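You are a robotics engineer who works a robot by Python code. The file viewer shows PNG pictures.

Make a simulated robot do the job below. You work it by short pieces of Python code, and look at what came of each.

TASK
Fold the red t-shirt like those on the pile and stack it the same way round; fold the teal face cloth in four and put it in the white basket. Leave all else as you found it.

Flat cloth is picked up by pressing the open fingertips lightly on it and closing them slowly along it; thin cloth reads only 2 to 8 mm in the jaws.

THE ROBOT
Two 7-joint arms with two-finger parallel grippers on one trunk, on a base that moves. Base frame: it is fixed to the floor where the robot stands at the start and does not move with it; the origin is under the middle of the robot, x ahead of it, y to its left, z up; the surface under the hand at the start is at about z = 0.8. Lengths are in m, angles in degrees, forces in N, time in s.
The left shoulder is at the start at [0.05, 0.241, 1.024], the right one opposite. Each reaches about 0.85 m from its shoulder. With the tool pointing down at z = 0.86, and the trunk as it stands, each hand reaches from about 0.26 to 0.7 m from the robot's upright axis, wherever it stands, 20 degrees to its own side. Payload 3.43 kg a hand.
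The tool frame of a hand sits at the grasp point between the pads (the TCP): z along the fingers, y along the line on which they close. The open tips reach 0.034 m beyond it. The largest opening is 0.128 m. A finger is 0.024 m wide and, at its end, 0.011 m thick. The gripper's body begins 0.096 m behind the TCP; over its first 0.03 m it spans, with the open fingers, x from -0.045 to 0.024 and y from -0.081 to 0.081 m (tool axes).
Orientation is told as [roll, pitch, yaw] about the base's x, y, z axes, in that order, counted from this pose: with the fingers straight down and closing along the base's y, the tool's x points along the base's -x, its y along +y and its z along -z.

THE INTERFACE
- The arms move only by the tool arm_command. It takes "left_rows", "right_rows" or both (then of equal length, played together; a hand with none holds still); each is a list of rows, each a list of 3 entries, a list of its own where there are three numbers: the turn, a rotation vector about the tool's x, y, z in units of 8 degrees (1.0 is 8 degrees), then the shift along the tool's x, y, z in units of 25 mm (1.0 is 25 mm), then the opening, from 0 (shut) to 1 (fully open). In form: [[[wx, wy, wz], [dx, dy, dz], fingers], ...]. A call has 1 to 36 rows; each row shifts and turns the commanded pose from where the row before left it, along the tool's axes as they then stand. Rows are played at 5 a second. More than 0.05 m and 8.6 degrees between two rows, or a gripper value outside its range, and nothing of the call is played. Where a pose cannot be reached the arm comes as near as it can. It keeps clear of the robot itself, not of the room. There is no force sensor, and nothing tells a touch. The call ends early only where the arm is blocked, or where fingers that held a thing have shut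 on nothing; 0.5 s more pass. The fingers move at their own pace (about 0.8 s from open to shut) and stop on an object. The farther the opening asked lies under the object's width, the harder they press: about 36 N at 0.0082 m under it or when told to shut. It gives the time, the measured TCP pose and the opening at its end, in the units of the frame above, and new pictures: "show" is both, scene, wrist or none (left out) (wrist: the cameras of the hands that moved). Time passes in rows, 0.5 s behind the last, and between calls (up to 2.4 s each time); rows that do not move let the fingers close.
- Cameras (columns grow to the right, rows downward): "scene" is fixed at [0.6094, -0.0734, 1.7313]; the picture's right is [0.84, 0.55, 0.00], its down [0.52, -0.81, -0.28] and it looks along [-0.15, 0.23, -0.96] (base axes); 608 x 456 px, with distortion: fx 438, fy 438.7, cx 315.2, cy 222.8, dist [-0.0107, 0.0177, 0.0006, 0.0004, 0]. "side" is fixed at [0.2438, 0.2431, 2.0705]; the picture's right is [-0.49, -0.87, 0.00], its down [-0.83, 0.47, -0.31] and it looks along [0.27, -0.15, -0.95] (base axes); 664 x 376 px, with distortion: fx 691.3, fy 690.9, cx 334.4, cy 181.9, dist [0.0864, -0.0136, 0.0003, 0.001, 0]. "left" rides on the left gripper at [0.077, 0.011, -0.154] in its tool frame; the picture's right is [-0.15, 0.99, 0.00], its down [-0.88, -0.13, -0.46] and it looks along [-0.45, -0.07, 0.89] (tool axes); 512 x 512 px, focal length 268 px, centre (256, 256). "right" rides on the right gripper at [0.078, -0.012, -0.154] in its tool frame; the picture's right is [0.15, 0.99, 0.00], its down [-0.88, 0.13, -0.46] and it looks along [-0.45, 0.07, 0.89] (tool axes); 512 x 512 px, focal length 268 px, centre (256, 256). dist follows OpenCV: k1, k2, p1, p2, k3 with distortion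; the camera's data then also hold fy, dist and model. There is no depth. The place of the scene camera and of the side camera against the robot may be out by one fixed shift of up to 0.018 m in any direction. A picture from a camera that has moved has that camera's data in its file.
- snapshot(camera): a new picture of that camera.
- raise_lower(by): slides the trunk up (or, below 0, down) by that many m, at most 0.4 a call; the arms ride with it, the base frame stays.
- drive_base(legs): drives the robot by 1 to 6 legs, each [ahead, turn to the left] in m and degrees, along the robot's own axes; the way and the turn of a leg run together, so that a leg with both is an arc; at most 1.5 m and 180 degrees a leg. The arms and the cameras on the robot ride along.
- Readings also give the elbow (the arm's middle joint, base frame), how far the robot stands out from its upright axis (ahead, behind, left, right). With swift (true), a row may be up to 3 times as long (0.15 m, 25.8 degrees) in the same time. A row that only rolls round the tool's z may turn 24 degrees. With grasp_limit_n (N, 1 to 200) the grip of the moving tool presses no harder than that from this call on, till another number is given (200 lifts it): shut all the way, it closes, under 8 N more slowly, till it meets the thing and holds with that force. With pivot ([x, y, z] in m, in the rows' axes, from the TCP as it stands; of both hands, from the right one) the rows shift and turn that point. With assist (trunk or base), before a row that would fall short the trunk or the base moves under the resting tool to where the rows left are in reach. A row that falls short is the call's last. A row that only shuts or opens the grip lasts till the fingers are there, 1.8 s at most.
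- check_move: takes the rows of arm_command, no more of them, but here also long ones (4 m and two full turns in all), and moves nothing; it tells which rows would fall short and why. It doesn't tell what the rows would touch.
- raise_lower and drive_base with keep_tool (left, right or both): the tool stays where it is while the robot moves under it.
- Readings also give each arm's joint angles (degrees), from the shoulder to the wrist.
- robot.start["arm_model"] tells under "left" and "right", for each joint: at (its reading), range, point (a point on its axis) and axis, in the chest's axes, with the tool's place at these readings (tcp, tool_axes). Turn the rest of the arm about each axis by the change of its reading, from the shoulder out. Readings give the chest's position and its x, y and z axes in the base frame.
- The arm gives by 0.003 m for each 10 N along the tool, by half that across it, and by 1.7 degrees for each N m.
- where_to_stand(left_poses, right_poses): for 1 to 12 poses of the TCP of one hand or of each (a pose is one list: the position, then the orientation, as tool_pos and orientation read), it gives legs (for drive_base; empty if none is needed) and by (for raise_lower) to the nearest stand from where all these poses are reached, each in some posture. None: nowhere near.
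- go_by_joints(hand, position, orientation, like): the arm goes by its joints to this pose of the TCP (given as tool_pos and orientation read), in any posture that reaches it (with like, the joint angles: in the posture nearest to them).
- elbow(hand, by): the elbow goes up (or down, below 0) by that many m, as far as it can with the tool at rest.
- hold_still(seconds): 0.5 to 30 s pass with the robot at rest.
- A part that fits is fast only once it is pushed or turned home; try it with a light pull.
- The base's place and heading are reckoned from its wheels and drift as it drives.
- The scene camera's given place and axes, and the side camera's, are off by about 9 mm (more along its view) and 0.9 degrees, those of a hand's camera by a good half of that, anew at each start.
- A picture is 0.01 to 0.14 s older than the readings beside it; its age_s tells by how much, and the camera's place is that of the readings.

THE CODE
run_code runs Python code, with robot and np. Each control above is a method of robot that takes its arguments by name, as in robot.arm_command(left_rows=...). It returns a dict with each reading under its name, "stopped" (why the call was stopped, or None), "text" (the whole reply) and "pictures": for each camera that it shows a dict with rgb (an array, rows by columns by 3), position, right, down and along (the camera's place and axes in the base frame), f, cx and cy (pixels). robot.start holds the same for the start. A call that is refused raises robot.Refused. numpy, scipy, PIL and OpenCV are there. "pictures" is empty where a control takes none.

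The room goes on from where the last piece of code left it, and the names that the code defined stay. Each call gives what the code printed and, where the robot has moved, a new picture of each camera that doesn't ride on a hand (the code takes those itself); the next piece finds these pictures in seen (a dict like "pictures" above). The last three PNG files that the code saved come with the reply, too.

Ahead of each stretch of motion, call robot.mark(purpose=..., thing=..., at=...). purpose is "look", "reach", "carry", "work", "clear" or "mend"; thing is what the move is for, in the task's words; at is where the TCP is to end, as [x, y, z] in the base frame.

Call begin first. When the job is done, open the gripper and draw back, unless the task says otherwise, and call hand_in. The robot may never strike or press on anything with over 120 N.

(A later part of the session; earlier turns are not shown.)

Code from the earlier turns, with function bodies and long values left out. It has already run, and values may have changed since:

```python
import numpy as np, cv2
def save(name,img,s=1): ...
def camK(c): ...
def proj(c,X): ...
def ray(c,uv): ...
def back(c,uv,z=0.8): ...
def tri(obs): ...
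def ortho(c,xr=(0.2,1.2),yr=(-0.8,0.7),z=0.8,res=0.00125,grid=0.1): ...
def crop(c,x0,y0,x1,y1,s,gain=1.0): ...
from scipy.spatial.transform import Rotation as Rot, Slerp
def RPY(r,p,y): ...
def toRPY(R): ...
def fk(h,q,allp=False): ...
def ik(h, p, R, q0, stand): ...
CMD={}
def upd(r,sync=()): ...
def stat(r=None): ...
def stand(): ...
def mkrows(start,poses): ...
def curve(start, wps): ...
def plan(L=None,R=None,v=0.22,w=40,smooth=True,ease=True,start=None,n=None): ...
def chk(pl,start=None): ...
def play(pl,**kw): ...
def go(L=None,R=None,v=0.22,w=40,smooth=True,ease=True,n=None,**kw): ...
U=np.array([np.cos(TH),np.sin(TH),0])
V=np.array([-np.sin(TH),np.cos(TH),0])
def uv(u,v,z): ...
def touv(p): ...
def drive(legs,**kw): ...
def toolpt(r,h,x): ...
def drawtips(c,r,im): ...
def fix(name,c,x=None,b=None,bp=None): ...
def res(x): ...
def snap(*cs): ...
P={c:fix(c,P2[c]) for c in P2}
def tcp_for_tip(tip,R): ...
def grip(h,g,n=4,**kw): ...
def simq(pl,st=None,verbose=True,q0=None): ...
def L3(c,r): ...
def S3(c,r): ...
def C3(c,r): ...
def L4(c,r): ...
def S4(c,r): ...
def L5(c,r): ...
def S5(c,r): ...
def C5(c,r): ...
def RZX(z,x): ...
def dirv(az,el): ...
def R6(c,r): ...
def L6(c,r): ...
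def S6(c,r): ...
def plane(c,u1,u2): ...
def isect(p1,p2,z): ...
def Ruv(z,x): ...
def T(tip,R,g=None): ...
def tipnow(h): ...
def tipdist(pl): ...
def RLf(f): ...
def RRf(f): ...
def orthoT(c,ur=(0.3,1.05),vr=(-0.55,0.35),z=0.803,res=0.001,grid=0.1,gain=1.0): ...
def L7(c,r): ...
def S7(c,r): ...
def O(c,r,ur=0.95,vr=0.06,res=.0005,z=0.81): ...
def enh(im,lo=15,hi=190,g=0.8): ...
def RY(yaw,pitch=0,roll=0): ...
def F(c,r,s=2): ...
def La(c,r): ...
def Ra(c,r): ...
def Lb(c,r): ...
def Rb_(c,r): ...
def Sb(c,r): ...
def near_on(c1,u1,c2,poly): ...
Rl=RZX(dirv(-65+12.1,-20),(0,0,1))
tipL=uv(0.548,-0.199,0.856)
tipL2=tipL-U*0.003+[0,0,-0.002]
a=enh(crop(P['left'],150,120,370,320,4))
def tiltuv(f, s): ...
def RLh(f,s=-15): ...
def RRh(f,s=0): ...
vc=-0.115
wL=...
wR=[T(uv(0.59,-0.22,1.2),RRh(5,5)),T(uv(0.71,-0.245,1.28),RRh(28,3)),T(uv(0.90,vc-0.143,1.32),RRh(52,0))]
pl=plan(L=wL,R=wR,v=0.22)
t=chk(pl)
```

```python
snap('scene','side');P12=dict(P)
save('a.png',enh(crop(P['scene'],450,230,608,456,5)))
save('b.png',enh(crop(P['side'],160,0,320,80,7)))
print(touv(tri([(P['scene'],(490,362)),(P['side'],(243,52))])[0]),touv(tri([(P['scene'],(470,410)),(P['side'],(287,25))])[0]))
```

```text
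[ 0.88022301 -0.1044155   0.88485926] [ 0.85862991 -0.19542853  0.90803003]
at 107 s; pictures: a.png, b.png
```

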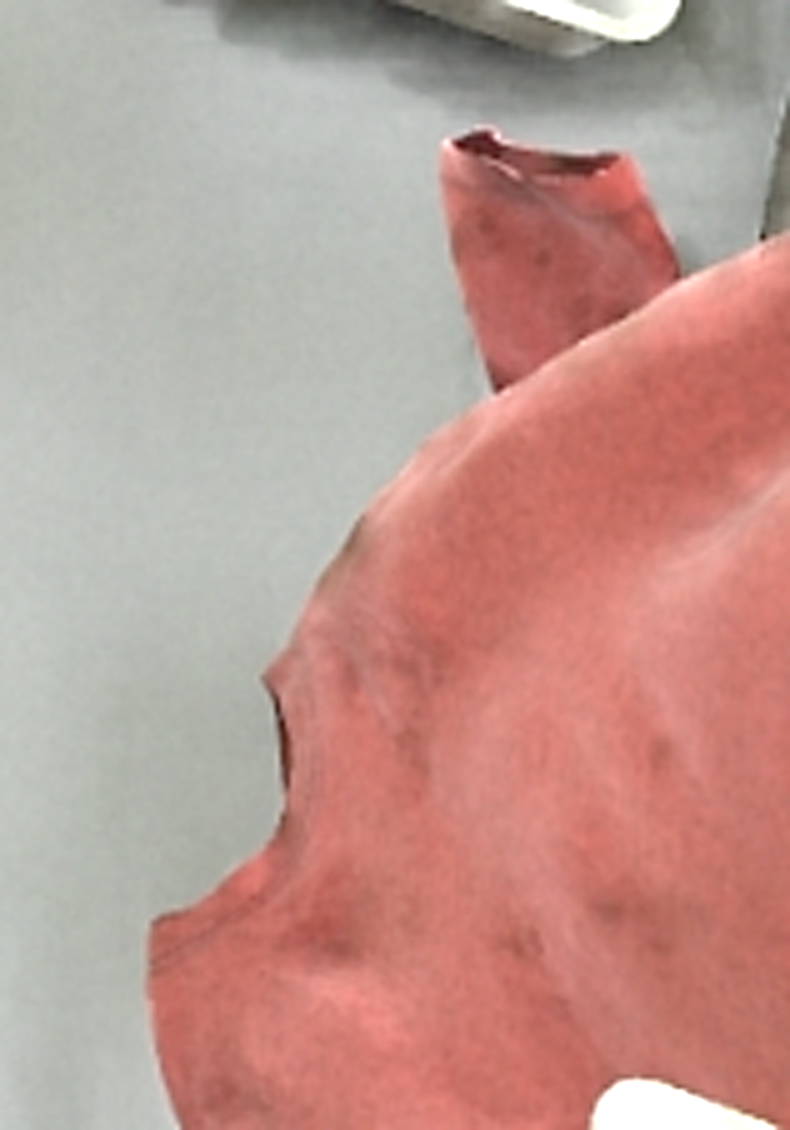

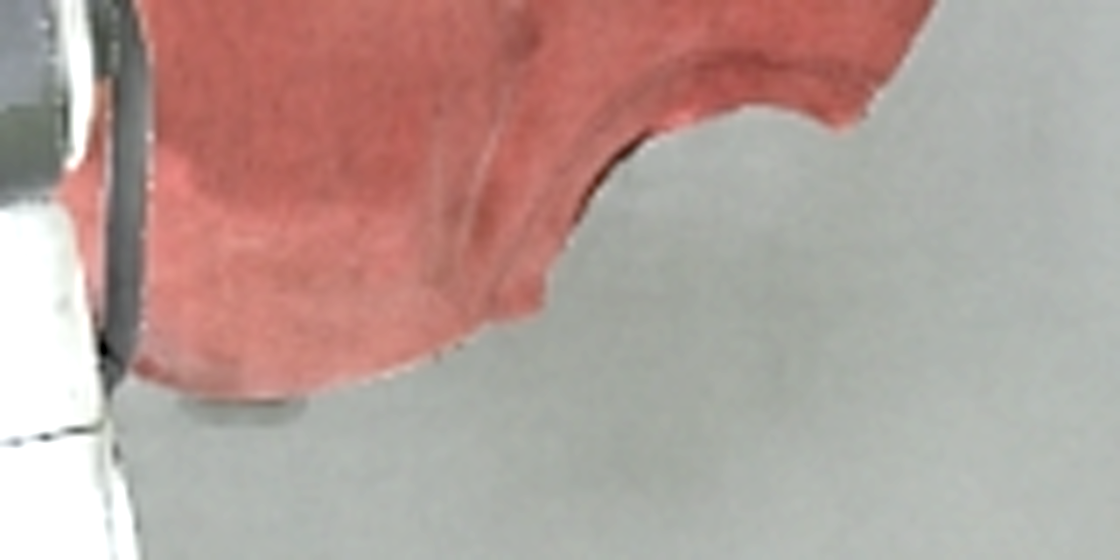

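```python
def laypl(uend):
    path=[(0.935,1.28,57,-10),(0.87,1.20,48,-8),(0.70,1.03,28,-5),(0.54,0.89,8,0),(uend+0.04,0.83,0,0),(uend,0.812,-3,0)]
    return plan(L=[T(uv(u,vc+0.143,z),RLh(f,s)) for u,z,f,s in path],R=[T(uv(u,vc-0.143,z),RRh(f,0)) for u,z,f,s in path],v=0.24)
for ue in (0.405,):
    pl=laypl(ue);print(ue,len(pl['left']));Q=simq(pl);print(chk(pl))
```

```text
0.405 18
left end q [  65.   40.  -83.  141. -106.   99.   10.] worst mm 0.0
right end q [ 107.   40. -123.  142.  -96.   66.  -82.] worst mm 2.5
every row is in reach
at 110 s; pictures: scene, side
```

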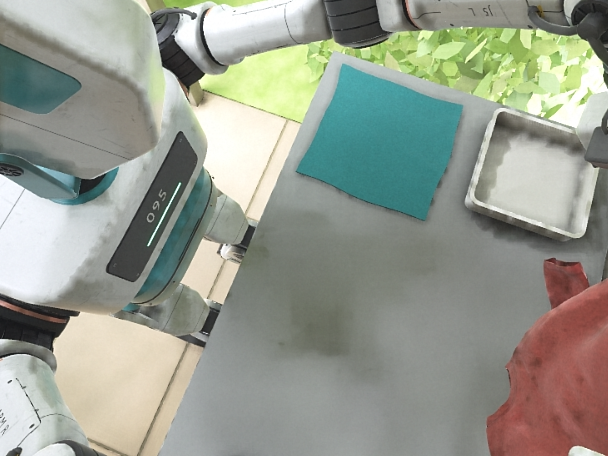

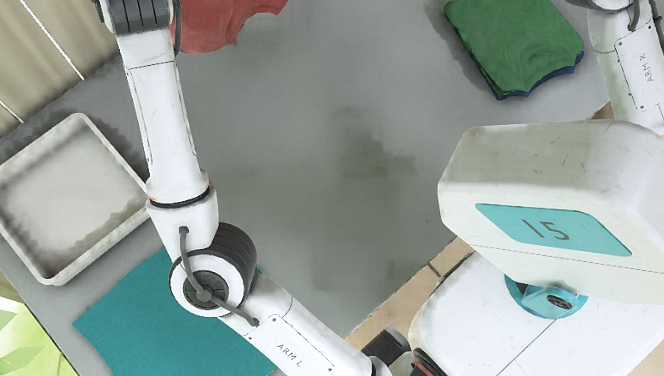

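```python
pl=laypl(0.41)
robot.mark(purpose='work',thing='red t-shirt (lay it flat, face down)',at=list(pl['right'][-1][0]))
play(pl);stat()
snap('left','right','scene','side')
save('a.png',np.hstack([orthoT(P['scene'],gain=1.3),orthoT(P['side'],gain=1.3)]))
save('b.png',np.hstack([np.rot90(P['left']['rgb'],-1),np.rot90(P['right']['rgb'],2)]).copy(),1.7)
```

```text
t 113.8 stopped None base [0.1811, -0.0602, 11.5] chest [0.1828, -0.0622, 1.1436]
  left [0.3958 0.113  0.8461] [  3.1   0.  102.4] open 0.0026 cmd [0.3968 0.1137 0.846 ] q [67.9, 40.7, -84.9, 140.9, -104.8, 96.3, 9.7]
  right [ 0.4566 -0.1668  0.847 ] [ 0.   3.1 12.1] open 0.0035 cmd [ 0.4567 -0.166   0.846 ] q [111.3, 38.0, -127.4, 142.3, -95.1, 61.8, -81.6]
at 114 s; pictures: scene, side, a.png, b.png
```

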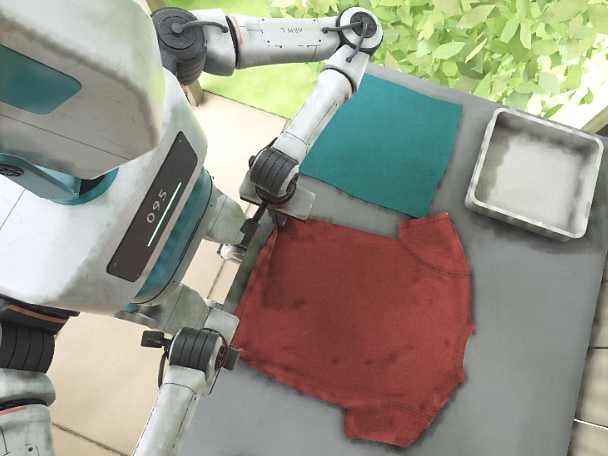

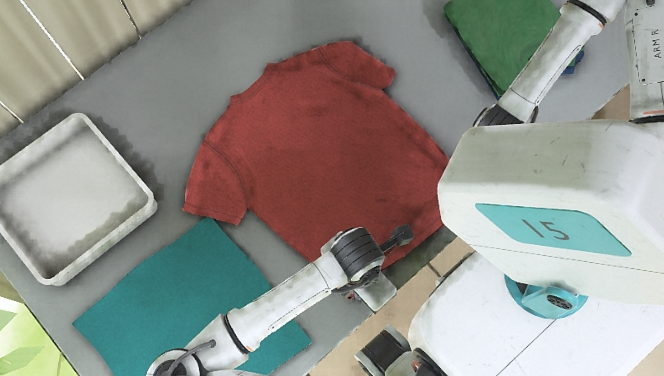

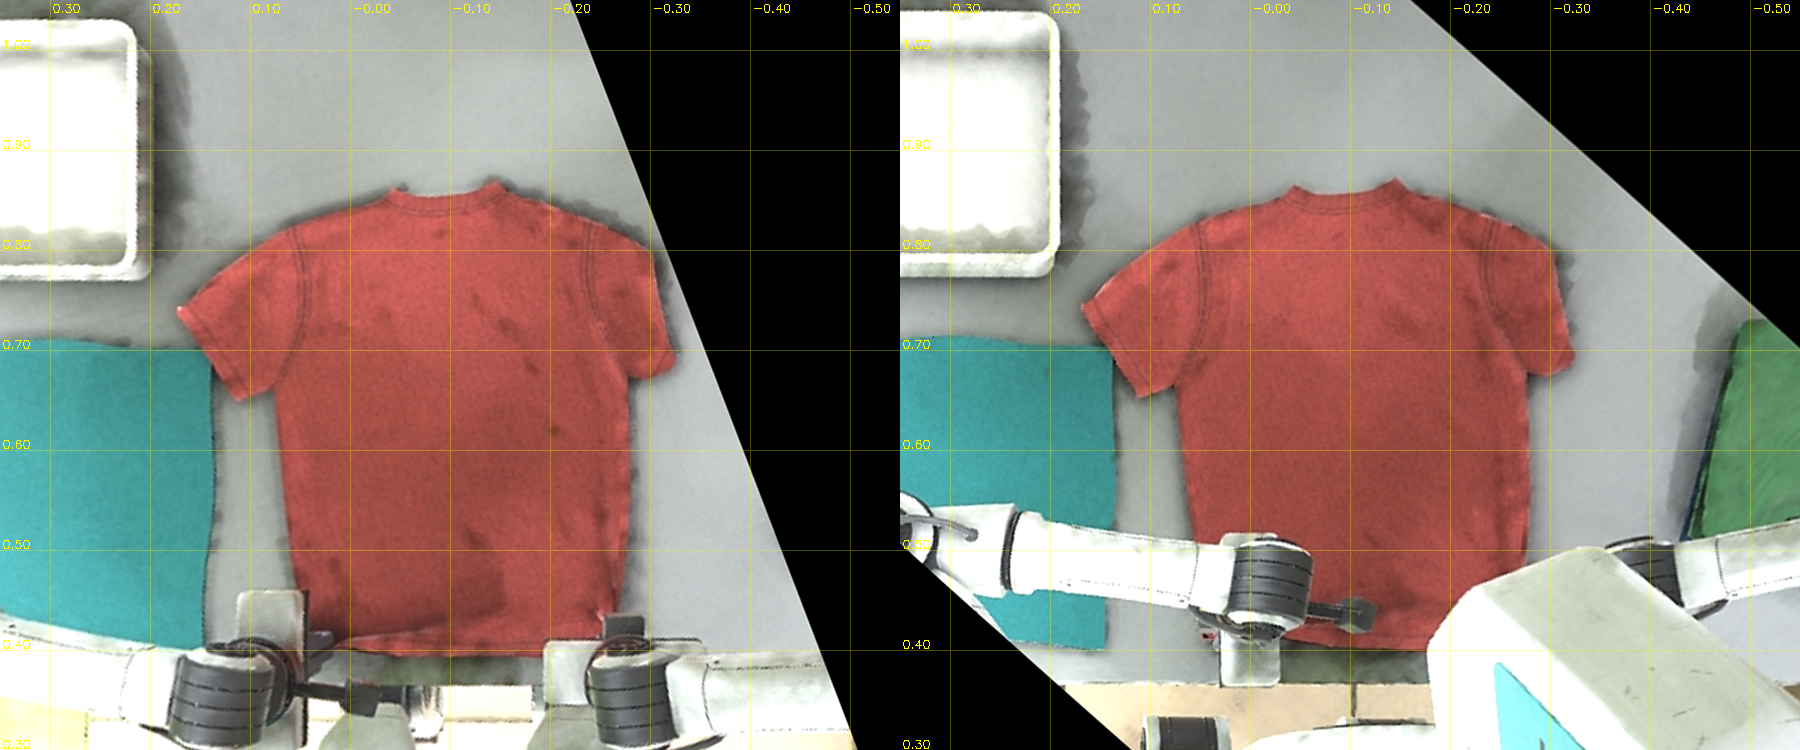

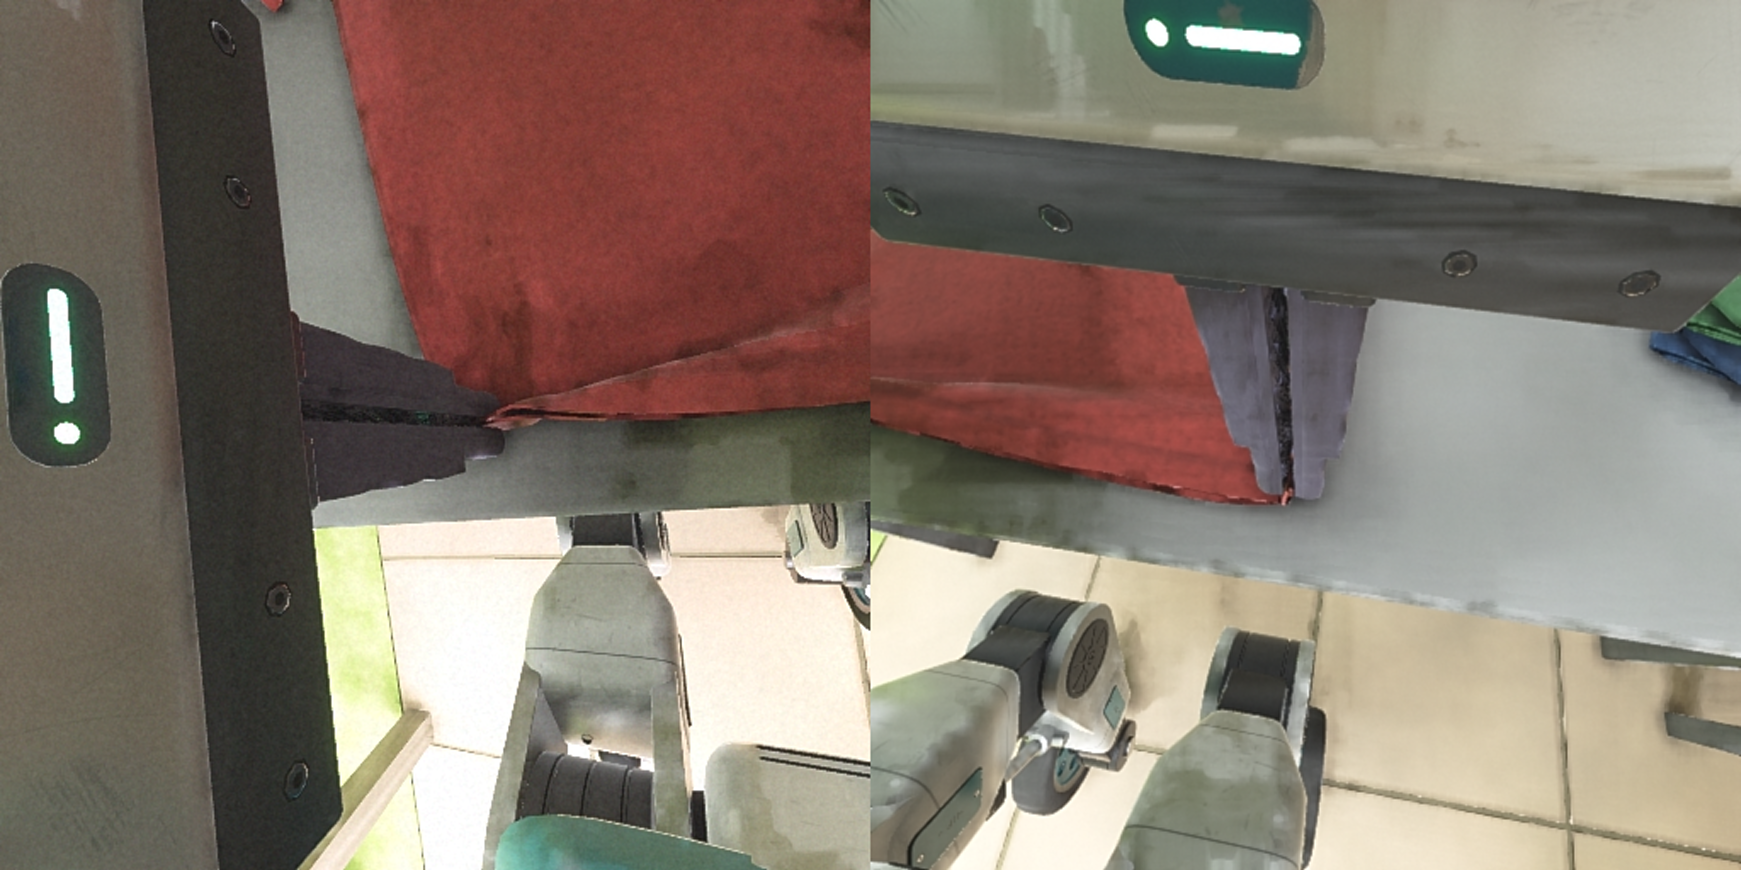

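```python
go(L=[T(uv(0.408,0.038,0.808),RLh(0,0))],R=[T(uv(0.41,-0.266,0.808),RRh(-2,0))],v=0.05);stat()
robot.mark(purpose='clear',thing='left hem corner of the red t-shirt',at=list(uv(0.42,0.03,0.92)))
grip('left',0.3,1)
Rs=RY(-12,-33)
wL=[T(uv(0.412,0.038,0.86),RLh(0,0),0.35),T(uv(0.58,-0.06,0.92),RY(40,-12),0.45),T(uv(0.715,-0.285,0.865),Rs,0.45)]
pl=plan(L=wL,v=0.22,w=42);simq(pl);t=chk(pl);print(t,len(pl['left']))
if 'every row' in t:
    robot.mark(purpose='reach',thing='right sleeve of the red t-shirt',at=list(uv(0.73,-0.295,0.835)))
    play(pl);stat()
    snap('left','right','scene','side')
    save('a.png',np.hstack([orthoT(P['scene'],gain=1.3),orthoT(P['side'],gain=1.3)]))
    save('b.png',np.rot90(enh(P['left']['rgb']),2).copy(),2)
```

```text
t 115.0 stopped None base [0.1811, -0.0602, 11.5] chest [0.1827, -0.062, 1.1433]
  left [0.3919 0.1208 0.8418] [  0.3   0.2 102.3] open 0.0026 cmd [0.391  0.1227 0.842 ] q [67.2, 42.7, -86.2, 143.9, -109.1, 96.1, 10.4]
  right [ 0.4582 -0.1745  0.8433] [ 0.  2. 12.] open 0.0035 cmd [ 0.4578 -0.1739  0.842 ] q [109.9, 40.5, -127.5, 143.5, -98.4, 63.3, -81.2]
left end q [  85.  -16.  -95.   65. -125.   75. -105.] worst mm 6.0
left hand would fall short: row 1 (row 1: joint 4 at its end (1 is at the shoulder); short by 0.026 m and 0.0 degrees; another posture of the arm reaches the last pose; with assist the robot looks for a place from which the rows are in reach) 15
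at 116 s; pictures: scene, side
```

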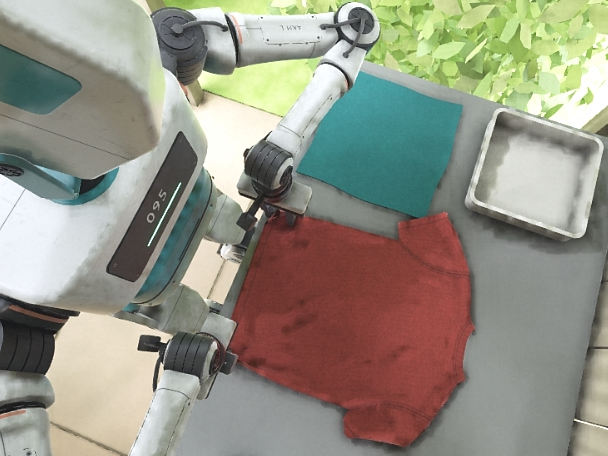

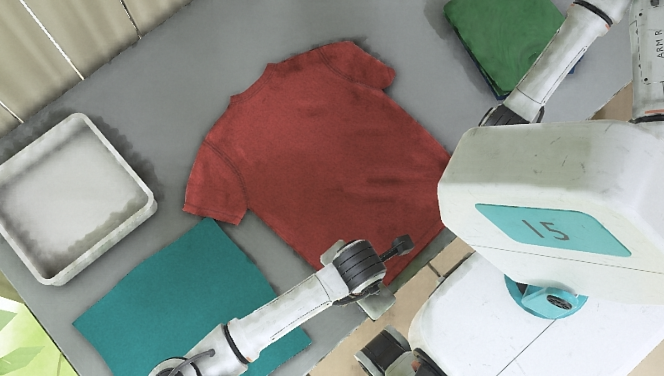

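```python
snap('left');a=np.rot90(enh(P['left']['rgb']),-1).copy()
wL=[T(uv(0.413,0.036,0.85),RLh(-7,2),0.35),T(uv(0.58,-0.06,0.92),RY(40,-10),0.45),T(uv(0.715,-0.285,0.865),Rs,0.45)]
pl=plan(L=wL,v=0.22,w=42);simq(pl);t=chk(pl);print(t,len(pl['left']))
if 'every row' in t:
    robot.mark(purpose='reach',thing='right sleeve of the red t-shirt',at=list(uv(0.73,-0.295,0.835)))
    play(pl);stat()
    snap('left','right','scene','side')
    save('a.png',np.hstack([orthoT(P['scene'],gain=1.3),orthoT(P['side'],gain=1.3)]))
    save('b.png',np.rot90(enh(P['left']['rgb']),2).copy(),2)
save('c.png',a)
```

```text
left end q [  87.  -16.  -97.   65. -122.   74. -104.] worst mm 0.0
every row is in reach 15
t 119.5 stopped None base [0.1811, -0.0602, 11.5] chest [0.1827, -0.062, 1.1433]
  left [ 0.7409 -0.1279  0.8947] [  0.  -33.    0.6] open 0.0566 cmd [ 0.7403 -0.1288  0.8935] q [91.2, -15.7, -101.8, 66.1, -116.9, 70.6, -100.8]
  right [ 0.4583 -0.1746  0.8433] [ 0.  2. 12.] open 0.0035 cmd [ 0.4578 -0.1739  0.842 ] q [109.9, 40.5, -127.5, 143.5, -98.4, 63.3, -81.2]
at 120 s; pictures: scene, side, a.png, b.png, c.png
```

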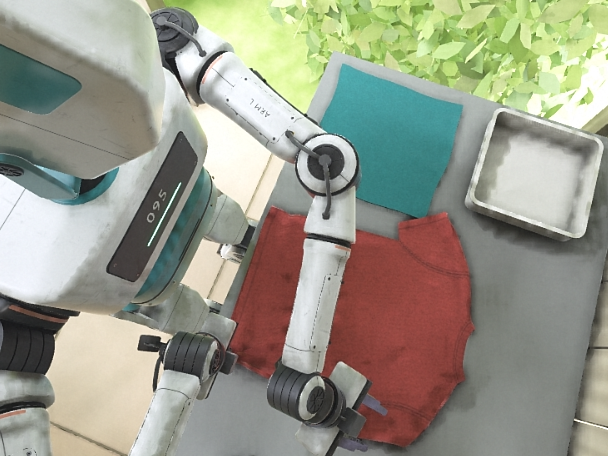

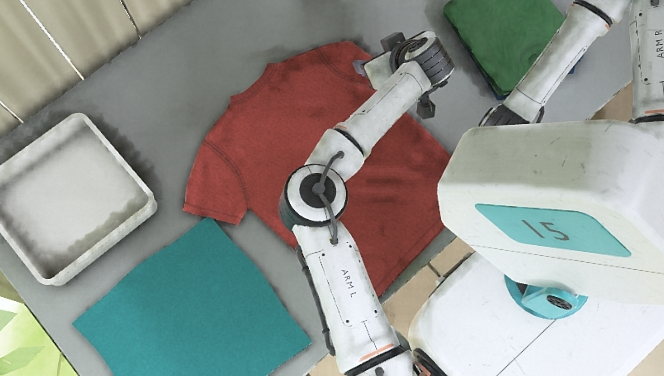

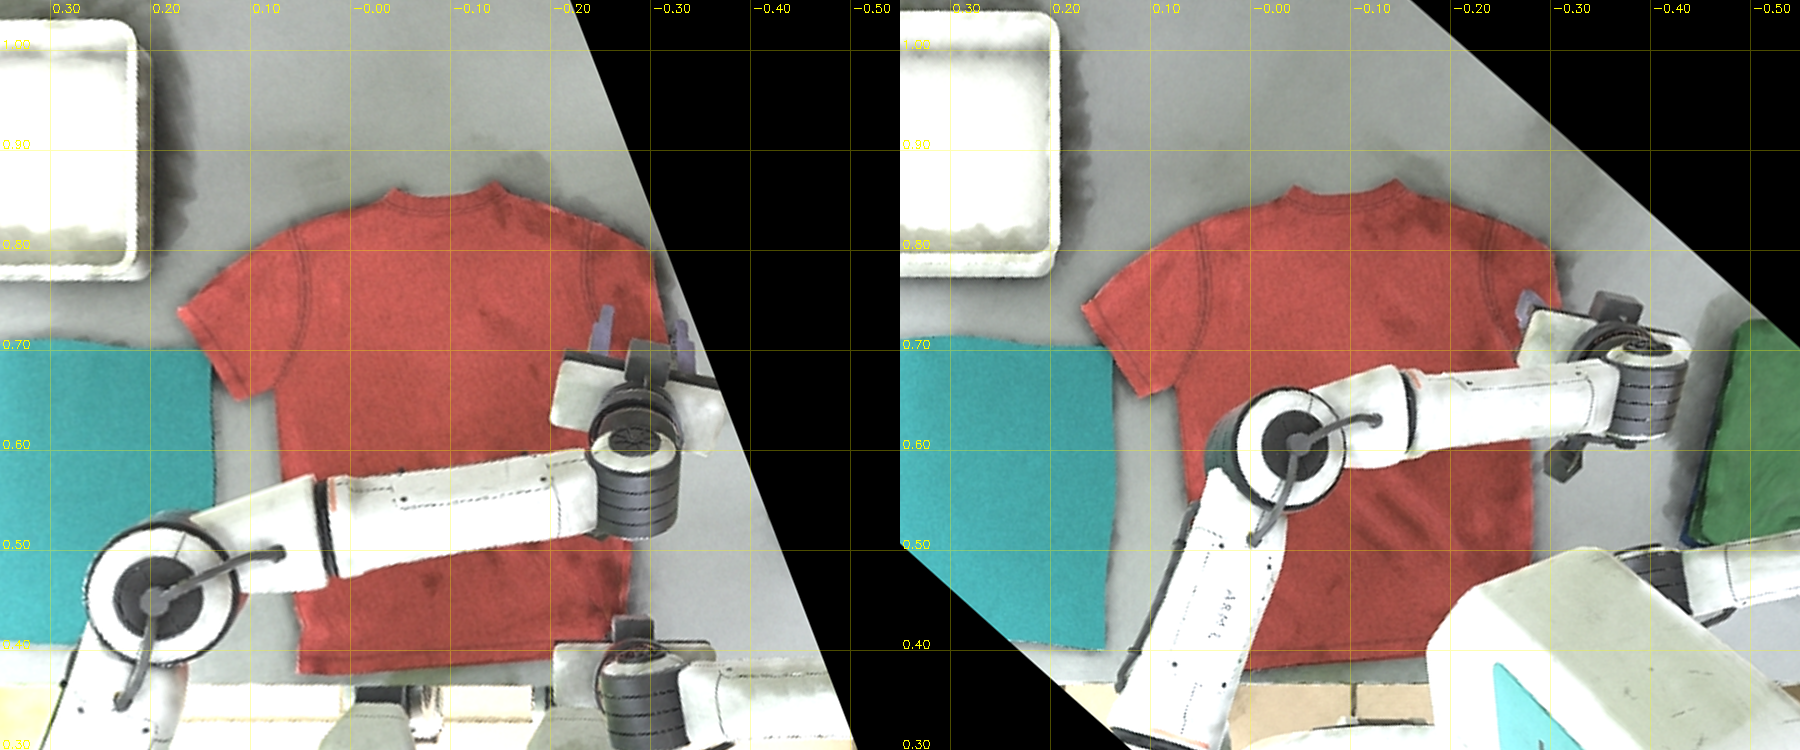

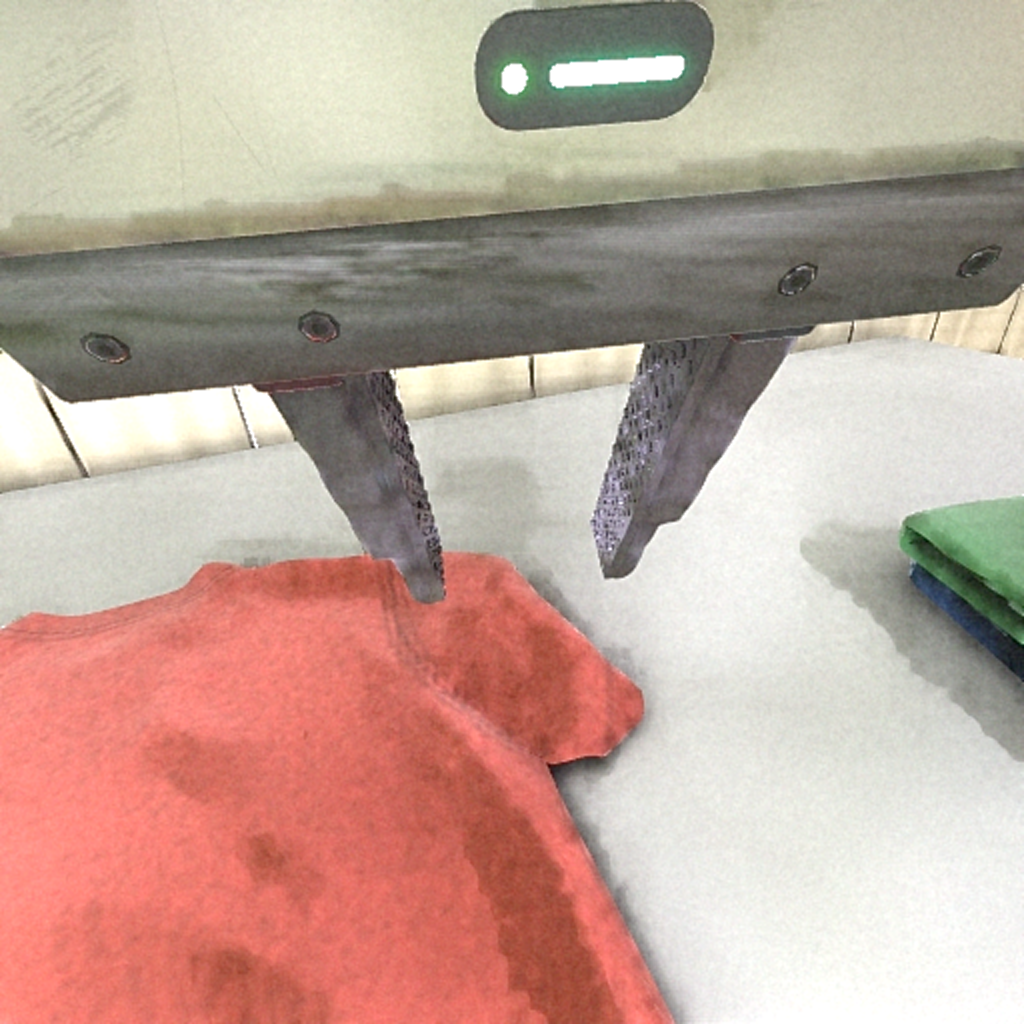

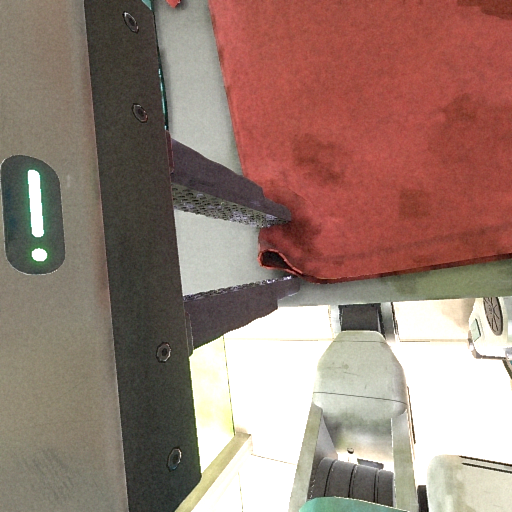

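```python
for p in ((505,560),(570,625),(642,700),(605,757),(550,765),(665,1000),(220,563)):
    print(p,np.round(touv(back(P['left'],F(*p),0.808)),3))
Rs=RY(-4,-32)
tipS=uv(0.748,-0.296,0.8065)
pl=plan(L=[T(tipS+[0,0,0.025]-U*0.006,Rs,0.45),T(tipS,Rs,0.45)],v=[0.15,0.05]);simq(pl);t=chk(pl);print(t)
if 'every row' in t:
    play(pl);stat()
    snap('left');save('b.png',np.rot90(enh(crop(P['left'],110,80,400,340,3.5)),2).copy())
```

```text
(505, 560) [ 0.799 -0.299  0.808]
(570, 625) [ 0.736 -0.311  0.808]
(642, 700) [ 0.686 -0.319  0.808]
(605, 757) [ 0.669 -0.295  0.808]
(550, 765) [ 0.673 -0.275  0.808]
(665, 1000) [ 0.603 -0.278  0.808]
(220, 563) [ 0.87  -0.141  0.808]
left end q [  74.  -21.  -90.   49. -136.   71. -106.] worst mm 9.4
left hand would fall short: row 2, 3, 4 (row 2: the arm would meet the robot's body; short by 0.025 m and 4.0 degrees; no clear posture reaches the last pose from here; it does with the tool turned by [-13.0, -2.0, -8.0] degrees about the base axes; with assist the robot looks for a place from which the rows are in reach)
at 120 s; pictures: scene, side
```

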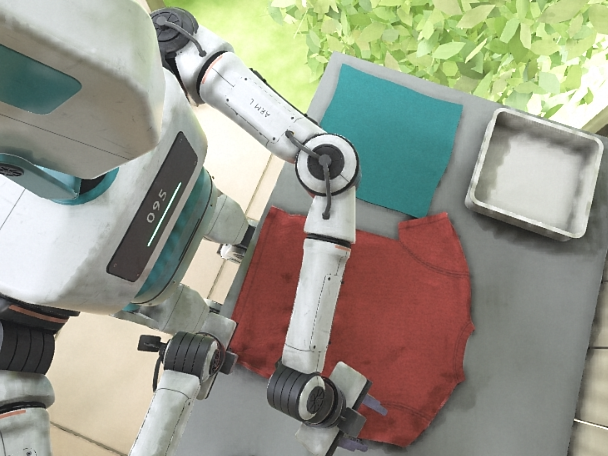

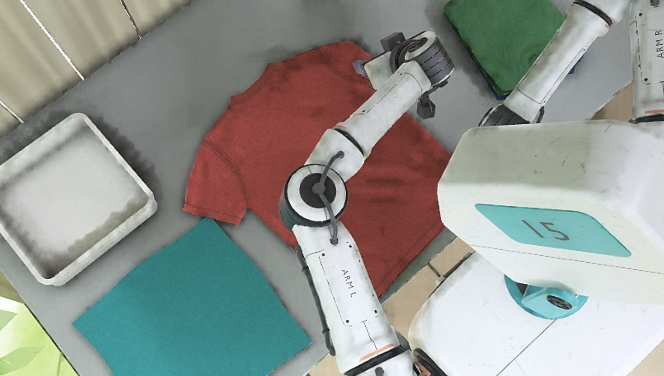

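```python
for yw,pt in ((-15,-28),(-20,-26),(-20,-32),(-26,-25)):
    Rs=RY(yw,pt);tipS=uv(0.745,-0.294,0.8055)
    pl=plan(L=[T(tipS+[0,0,0.025]-U*0.006,Rs,0.45),T(tipS,Rs,0.45)],v=[0.15,0.05]);print(yw,pt,chk(pl)[:150])
```

```text
-15 -28 left hand would fall short: row 2, 3, 4 (row 2: the arm would meet the robot's body; short by 0.012 m and 2.0 degrees; no clear posture reaches the la
-20 -26 left hand would fall short: row 2, 3, 4, 5 (row 2: the arm would meet the robot's body; short by 0.006 m and 1.0 degrees; no clear posture reaches the
-20 -32 every row is in reach
-26 -25 left hand would fall short: row 4, 5 (row 4: the arm would meet the robot's body; short by 0.011 m and 0.0 degrees; the last pose is in reach with the
at 120 s; pictures: scene, side
```

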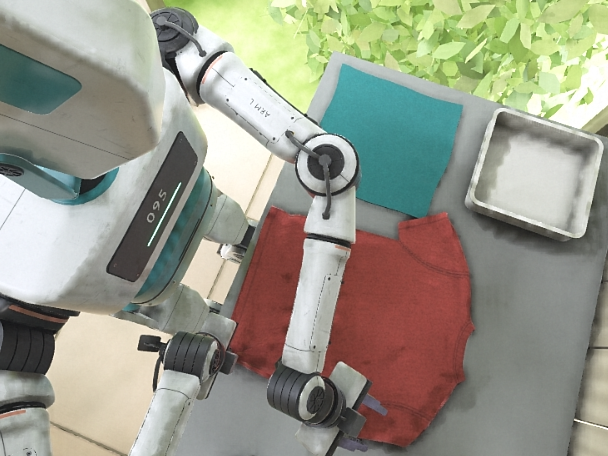

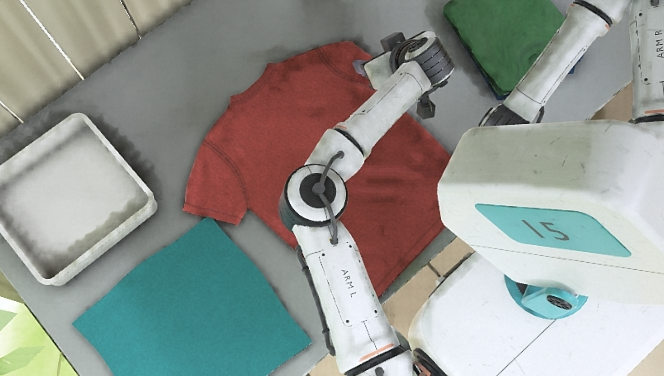

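```python
Rs=RY(-20,-33);tipS=uv(0.746,-0.297,0.8055)
pl=plan(L=[T(tipS+[0,0,0.025]-U*0.006,Rs,0.47),T(tipS,Rs,0.47)],v=[0.15,0.05]);t=chk(pl);print(t)
if 'every row' in t:
    play(pl);stat()
    snap('left');save('b.png',np.rot90(enh(crop(P['left'],110,80,400,340,3.5)),2).copy())
```

```text
every row is in reach
t 120.9 stopped None base [0.1811, -0.0602, 11.5] chest [0.1821, -0.062, 1.1435]
  left [ 0.7733 -0.1313  0.8376] [ -0.1 -33.3  -7.4] open 0.0595 cmd [ 0.7733 -0.1315  0.834 ] q [84.0, -17.4, -105.3, 54.9, -118.1, 58.6, -113.6]
  right [ 0.4579 -0.1746  0.8435] [ 0.   1.9 12. ] open 0.0035 cmd [ 0.4578 -0.1739  0.842 ] q [109.9, 40.5, -127.5, 143.5, -98.5, 63.3, -81.2]
at 121 s; pictures: scene, side, b.png
```

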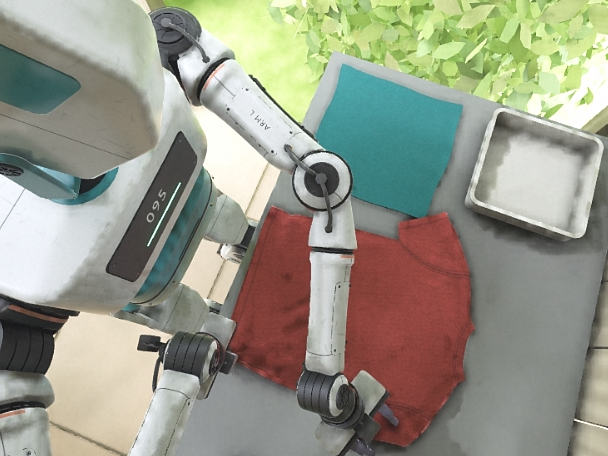

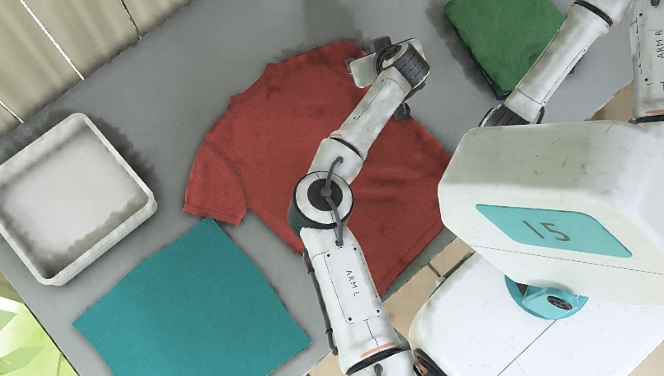

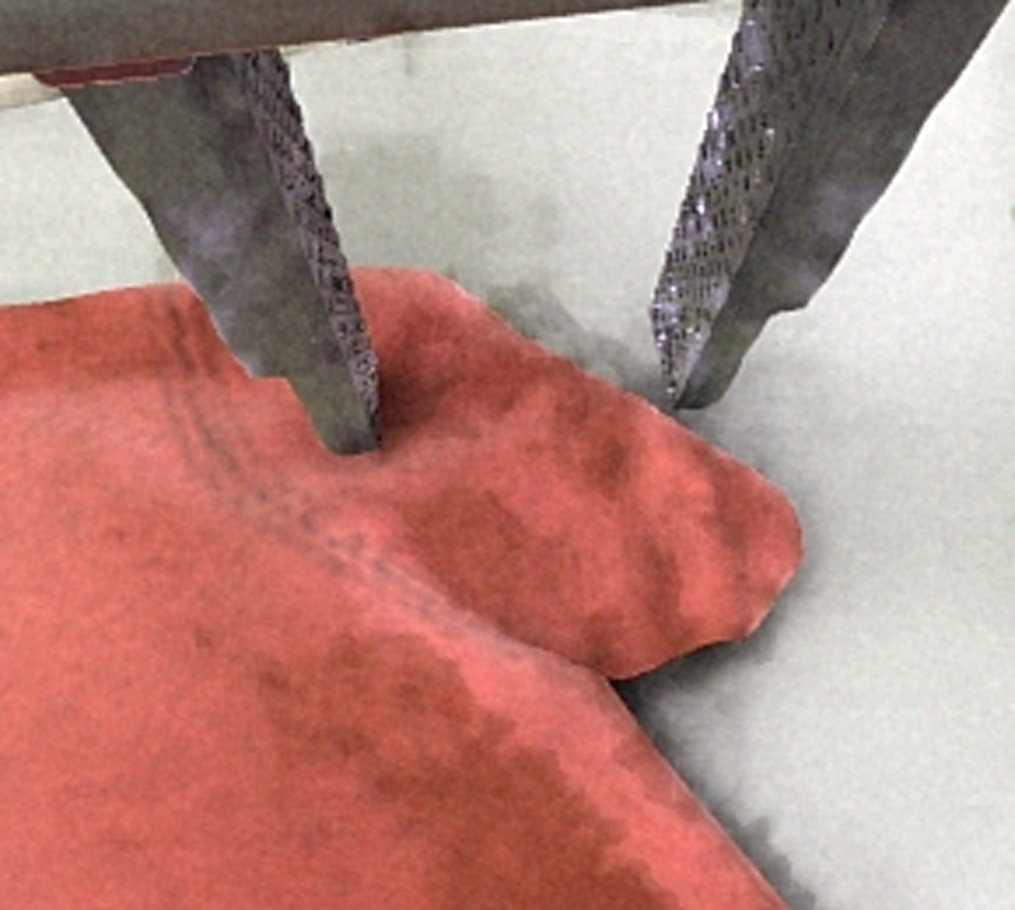

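```python
robot.mark(purpose='work',thing='right sleeve of the red t-shirt',at=list(CMD['left'][0]+Rs[:,1]*0.022))
go(L=[(CMD['left'][0]+Rs[:,1]*0.022+[0,0,0.001],None,0.0)],n=6,ease=False);stat()
snap('left','scene','side');save('b.png',np.rot90(enh(crop(P['left'],110,80,400,340,3.5)),2).copy())
save('a.png',np.hstack([orthoT(P['scene'],gain=1.3),orthoT(P['side'],gain=1.3)]))
print(touv(tipnow('left')),touv(tipnow('right')))
```

```text
t 122.6 stopped None base [0.1811, -0.0602, 11.5] chest [0.1824, -0.0621, 1.1433]
  left [ 0.7772 -0.1094  0.8378] [  0.  -33.1  -7.7] open 0.0038 cmd [ 0.7764 -0.1097  0.835 ] q [84.8, -13.6, -105.4, 58.5, -117.9, 58.0, -114.1]
  right [ 0.4581 -0.1746  0.8434] [ 0.   1.9 12. ] open 0.0035 cmd [ 0.4578 -0.1739  0.842 ] q [109.9, 40.5, -127.5, 143.5, -98.4, 63.3, -81.2]
[ 0.75352444 -0.27632676  0.8065    ] [ 0.41  -0.266  0.808]
at 123 s; pictures: scene, side, b.png, a.png
```

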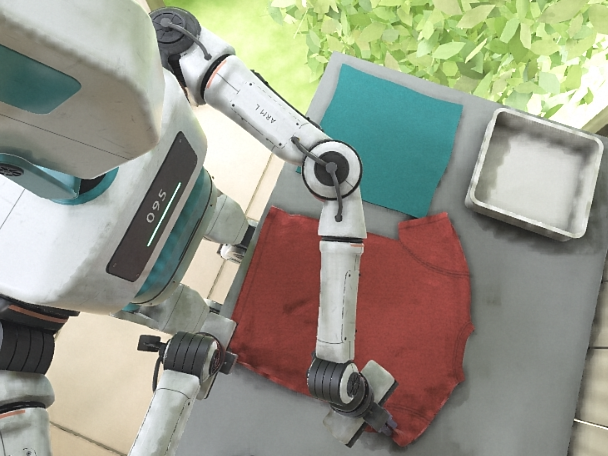

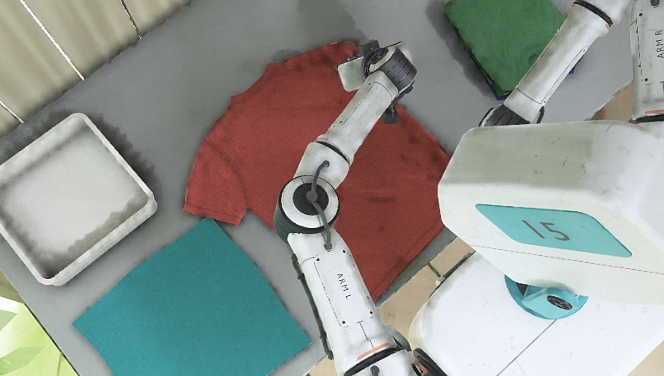

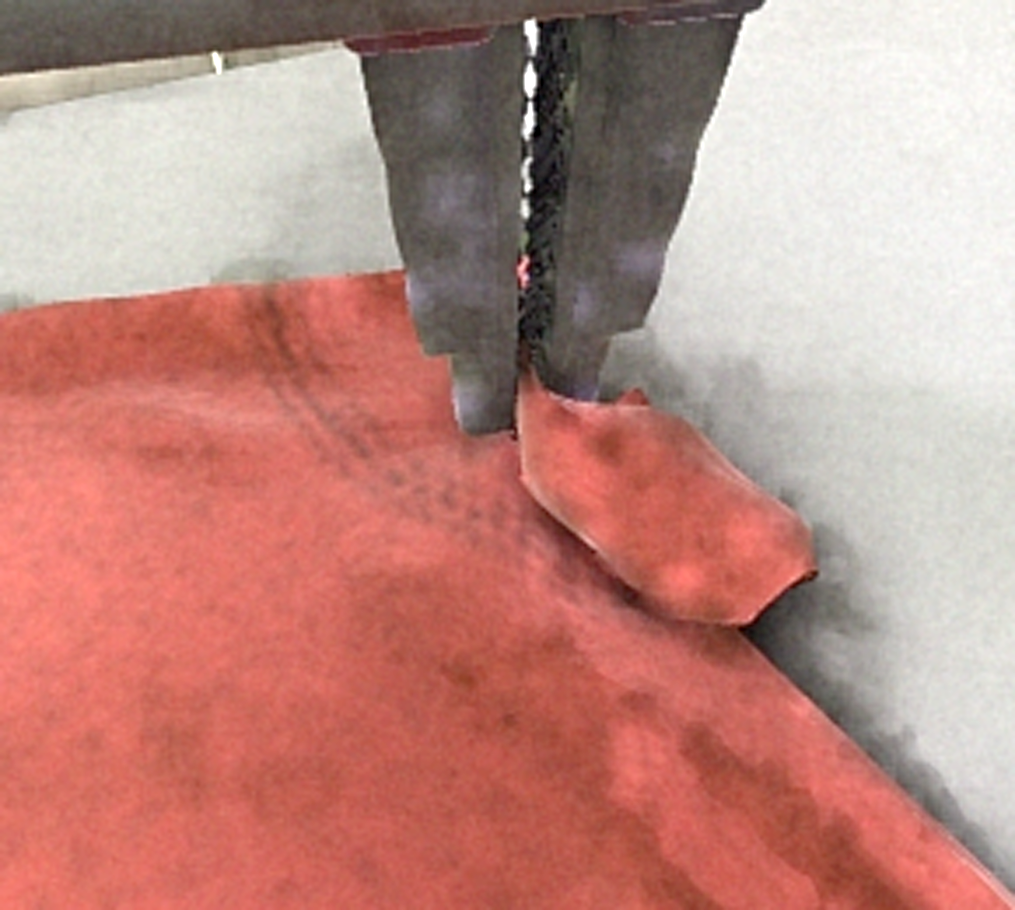

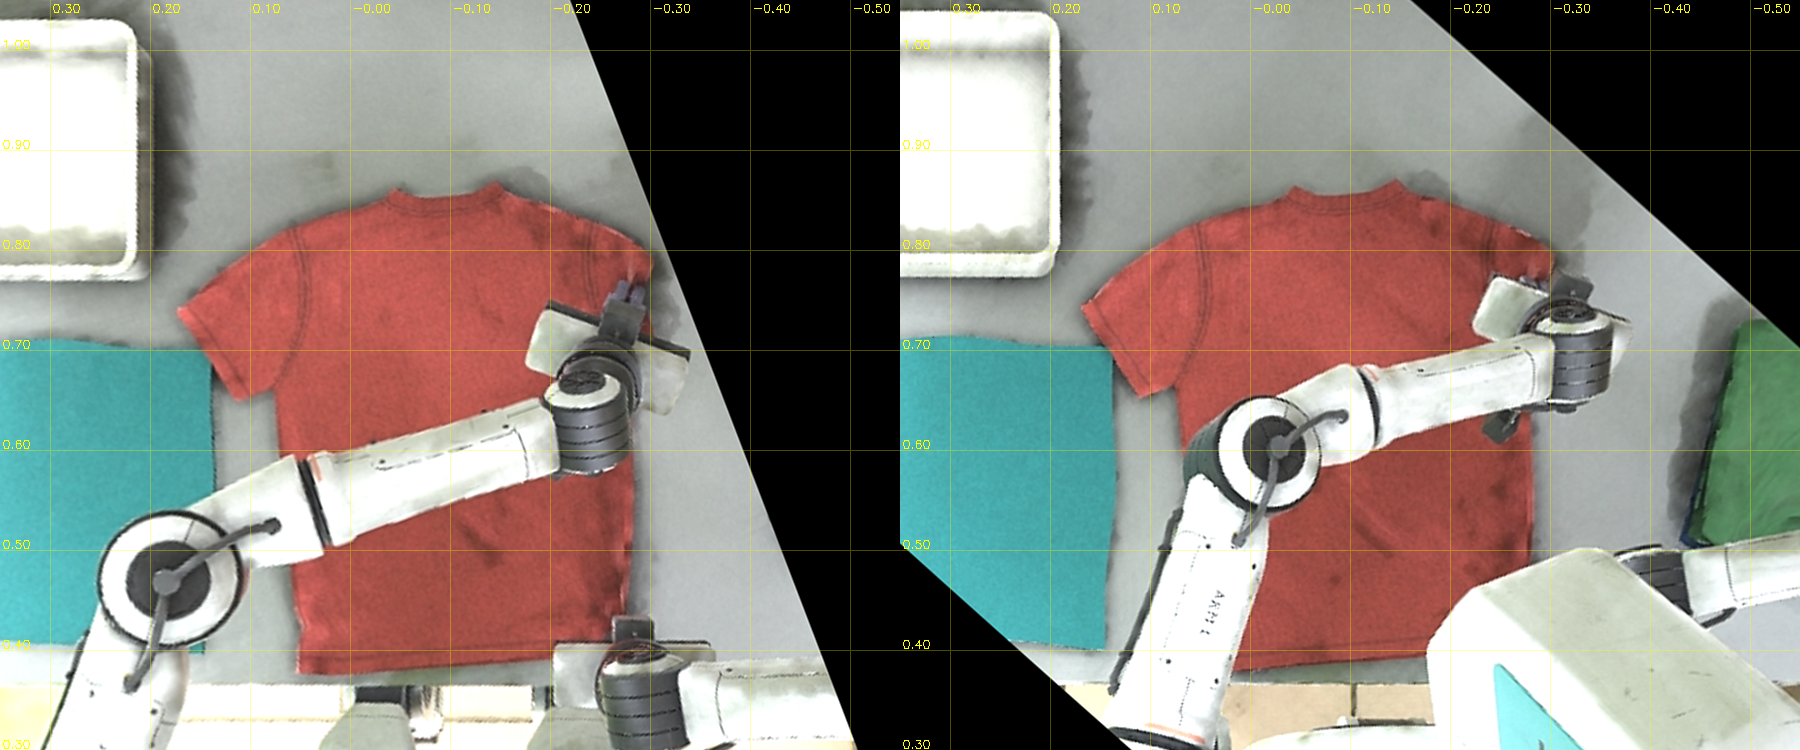

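```python
def arc(p0,p1,h,n=6,t1=1.0):
    out=[]
    for k in range(1,n+1):
        t=k/n*t1;s=(1-np.cos(np.pi*t))/2
        out.append((p0+(p1-p0)*s+np.array([0,0,h*np.sin(np.pi*t)]),t))
    return out
def rotU(deg,R): return Rot.from_rotvec(U*np.radians(deg)).as_matrix()@R
def rotV(deg,R): return Rot.from_rotvec(V*np.radians(deg)).as_matrix()@R
def slerp(Ra,Rb,t): return Slerp([0,1],Rot.from_matrix([Ra,Rb]))([t]).as_matrix()[0]
La_,Ra_=CMD['left'][1],CMD['right'][1]
Lend=rotU(-30,RY(-8,-22));Rend=rotU(-25,RRh(-3,0))
wL=[T(p,slerp(La_,Lend,t)) for p,t in arc(tipnow('left'),uv(0.746,-0.128,0.822),0.058)]
wR=[T(p,slerp(Ra_,Rend,t)) for p,t in arc(tipnow('right'),uv(0.407,-0.163,0.816),0.042)]
pl=plan(L=wL,R=wR,v=0.1);simq(pl);t=chk(pl);print(t,len(pl['left']))
if 'every row' in t:
    robot.mark(purpose='work',thing='right side of the red t-shirt (fold in)',at=list(pl['left'][-1][0]))
    play(pl);stat()
    snap('left','right','scene','side')
    save('a.png',np.hstack([orthoT(P['scene'],gain=1.3),orthoT(P['side'],gain=1.3)]))
    save('b.png',np.hstack([np.rot90(enh(P['left']['rgb']),2),np.rot90(enh(P['right']['rgb']),2)]).copy(),1.8)
```

```text
left end q [  79.   27.  -96.   89. -109.   41. -113.] worst mm 0.0
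right end q [  99.   -3. -112.  114.  -78.   87.  -68.] worst mm 2.8
every row is in reach 12
t 125.5 stopped None base [0.1811, -0.0602, 11.5] chest [0.1827, -0.0622, 1.144]
  left [0.7401 0.0466 0.8489] [-32.5 -23.1  17. ] open 0.0038 cmd [0.7403 0.0455 0.8484] q [79.6, 28.1, -95.9, 90.0, -109.5, 41.2, -112.4]
  right [ 0.4312 -0.0602  0.8477] [-25.    2.6  10.7] open 0.0032 cmd [ 0.4309 -0.0597  0.8468] q [105.8, -6.9, -116.5, 113.6, -72.6, 80.2, -69.3]
at 126 s; pictures: scene, side, a.png, b.png
```

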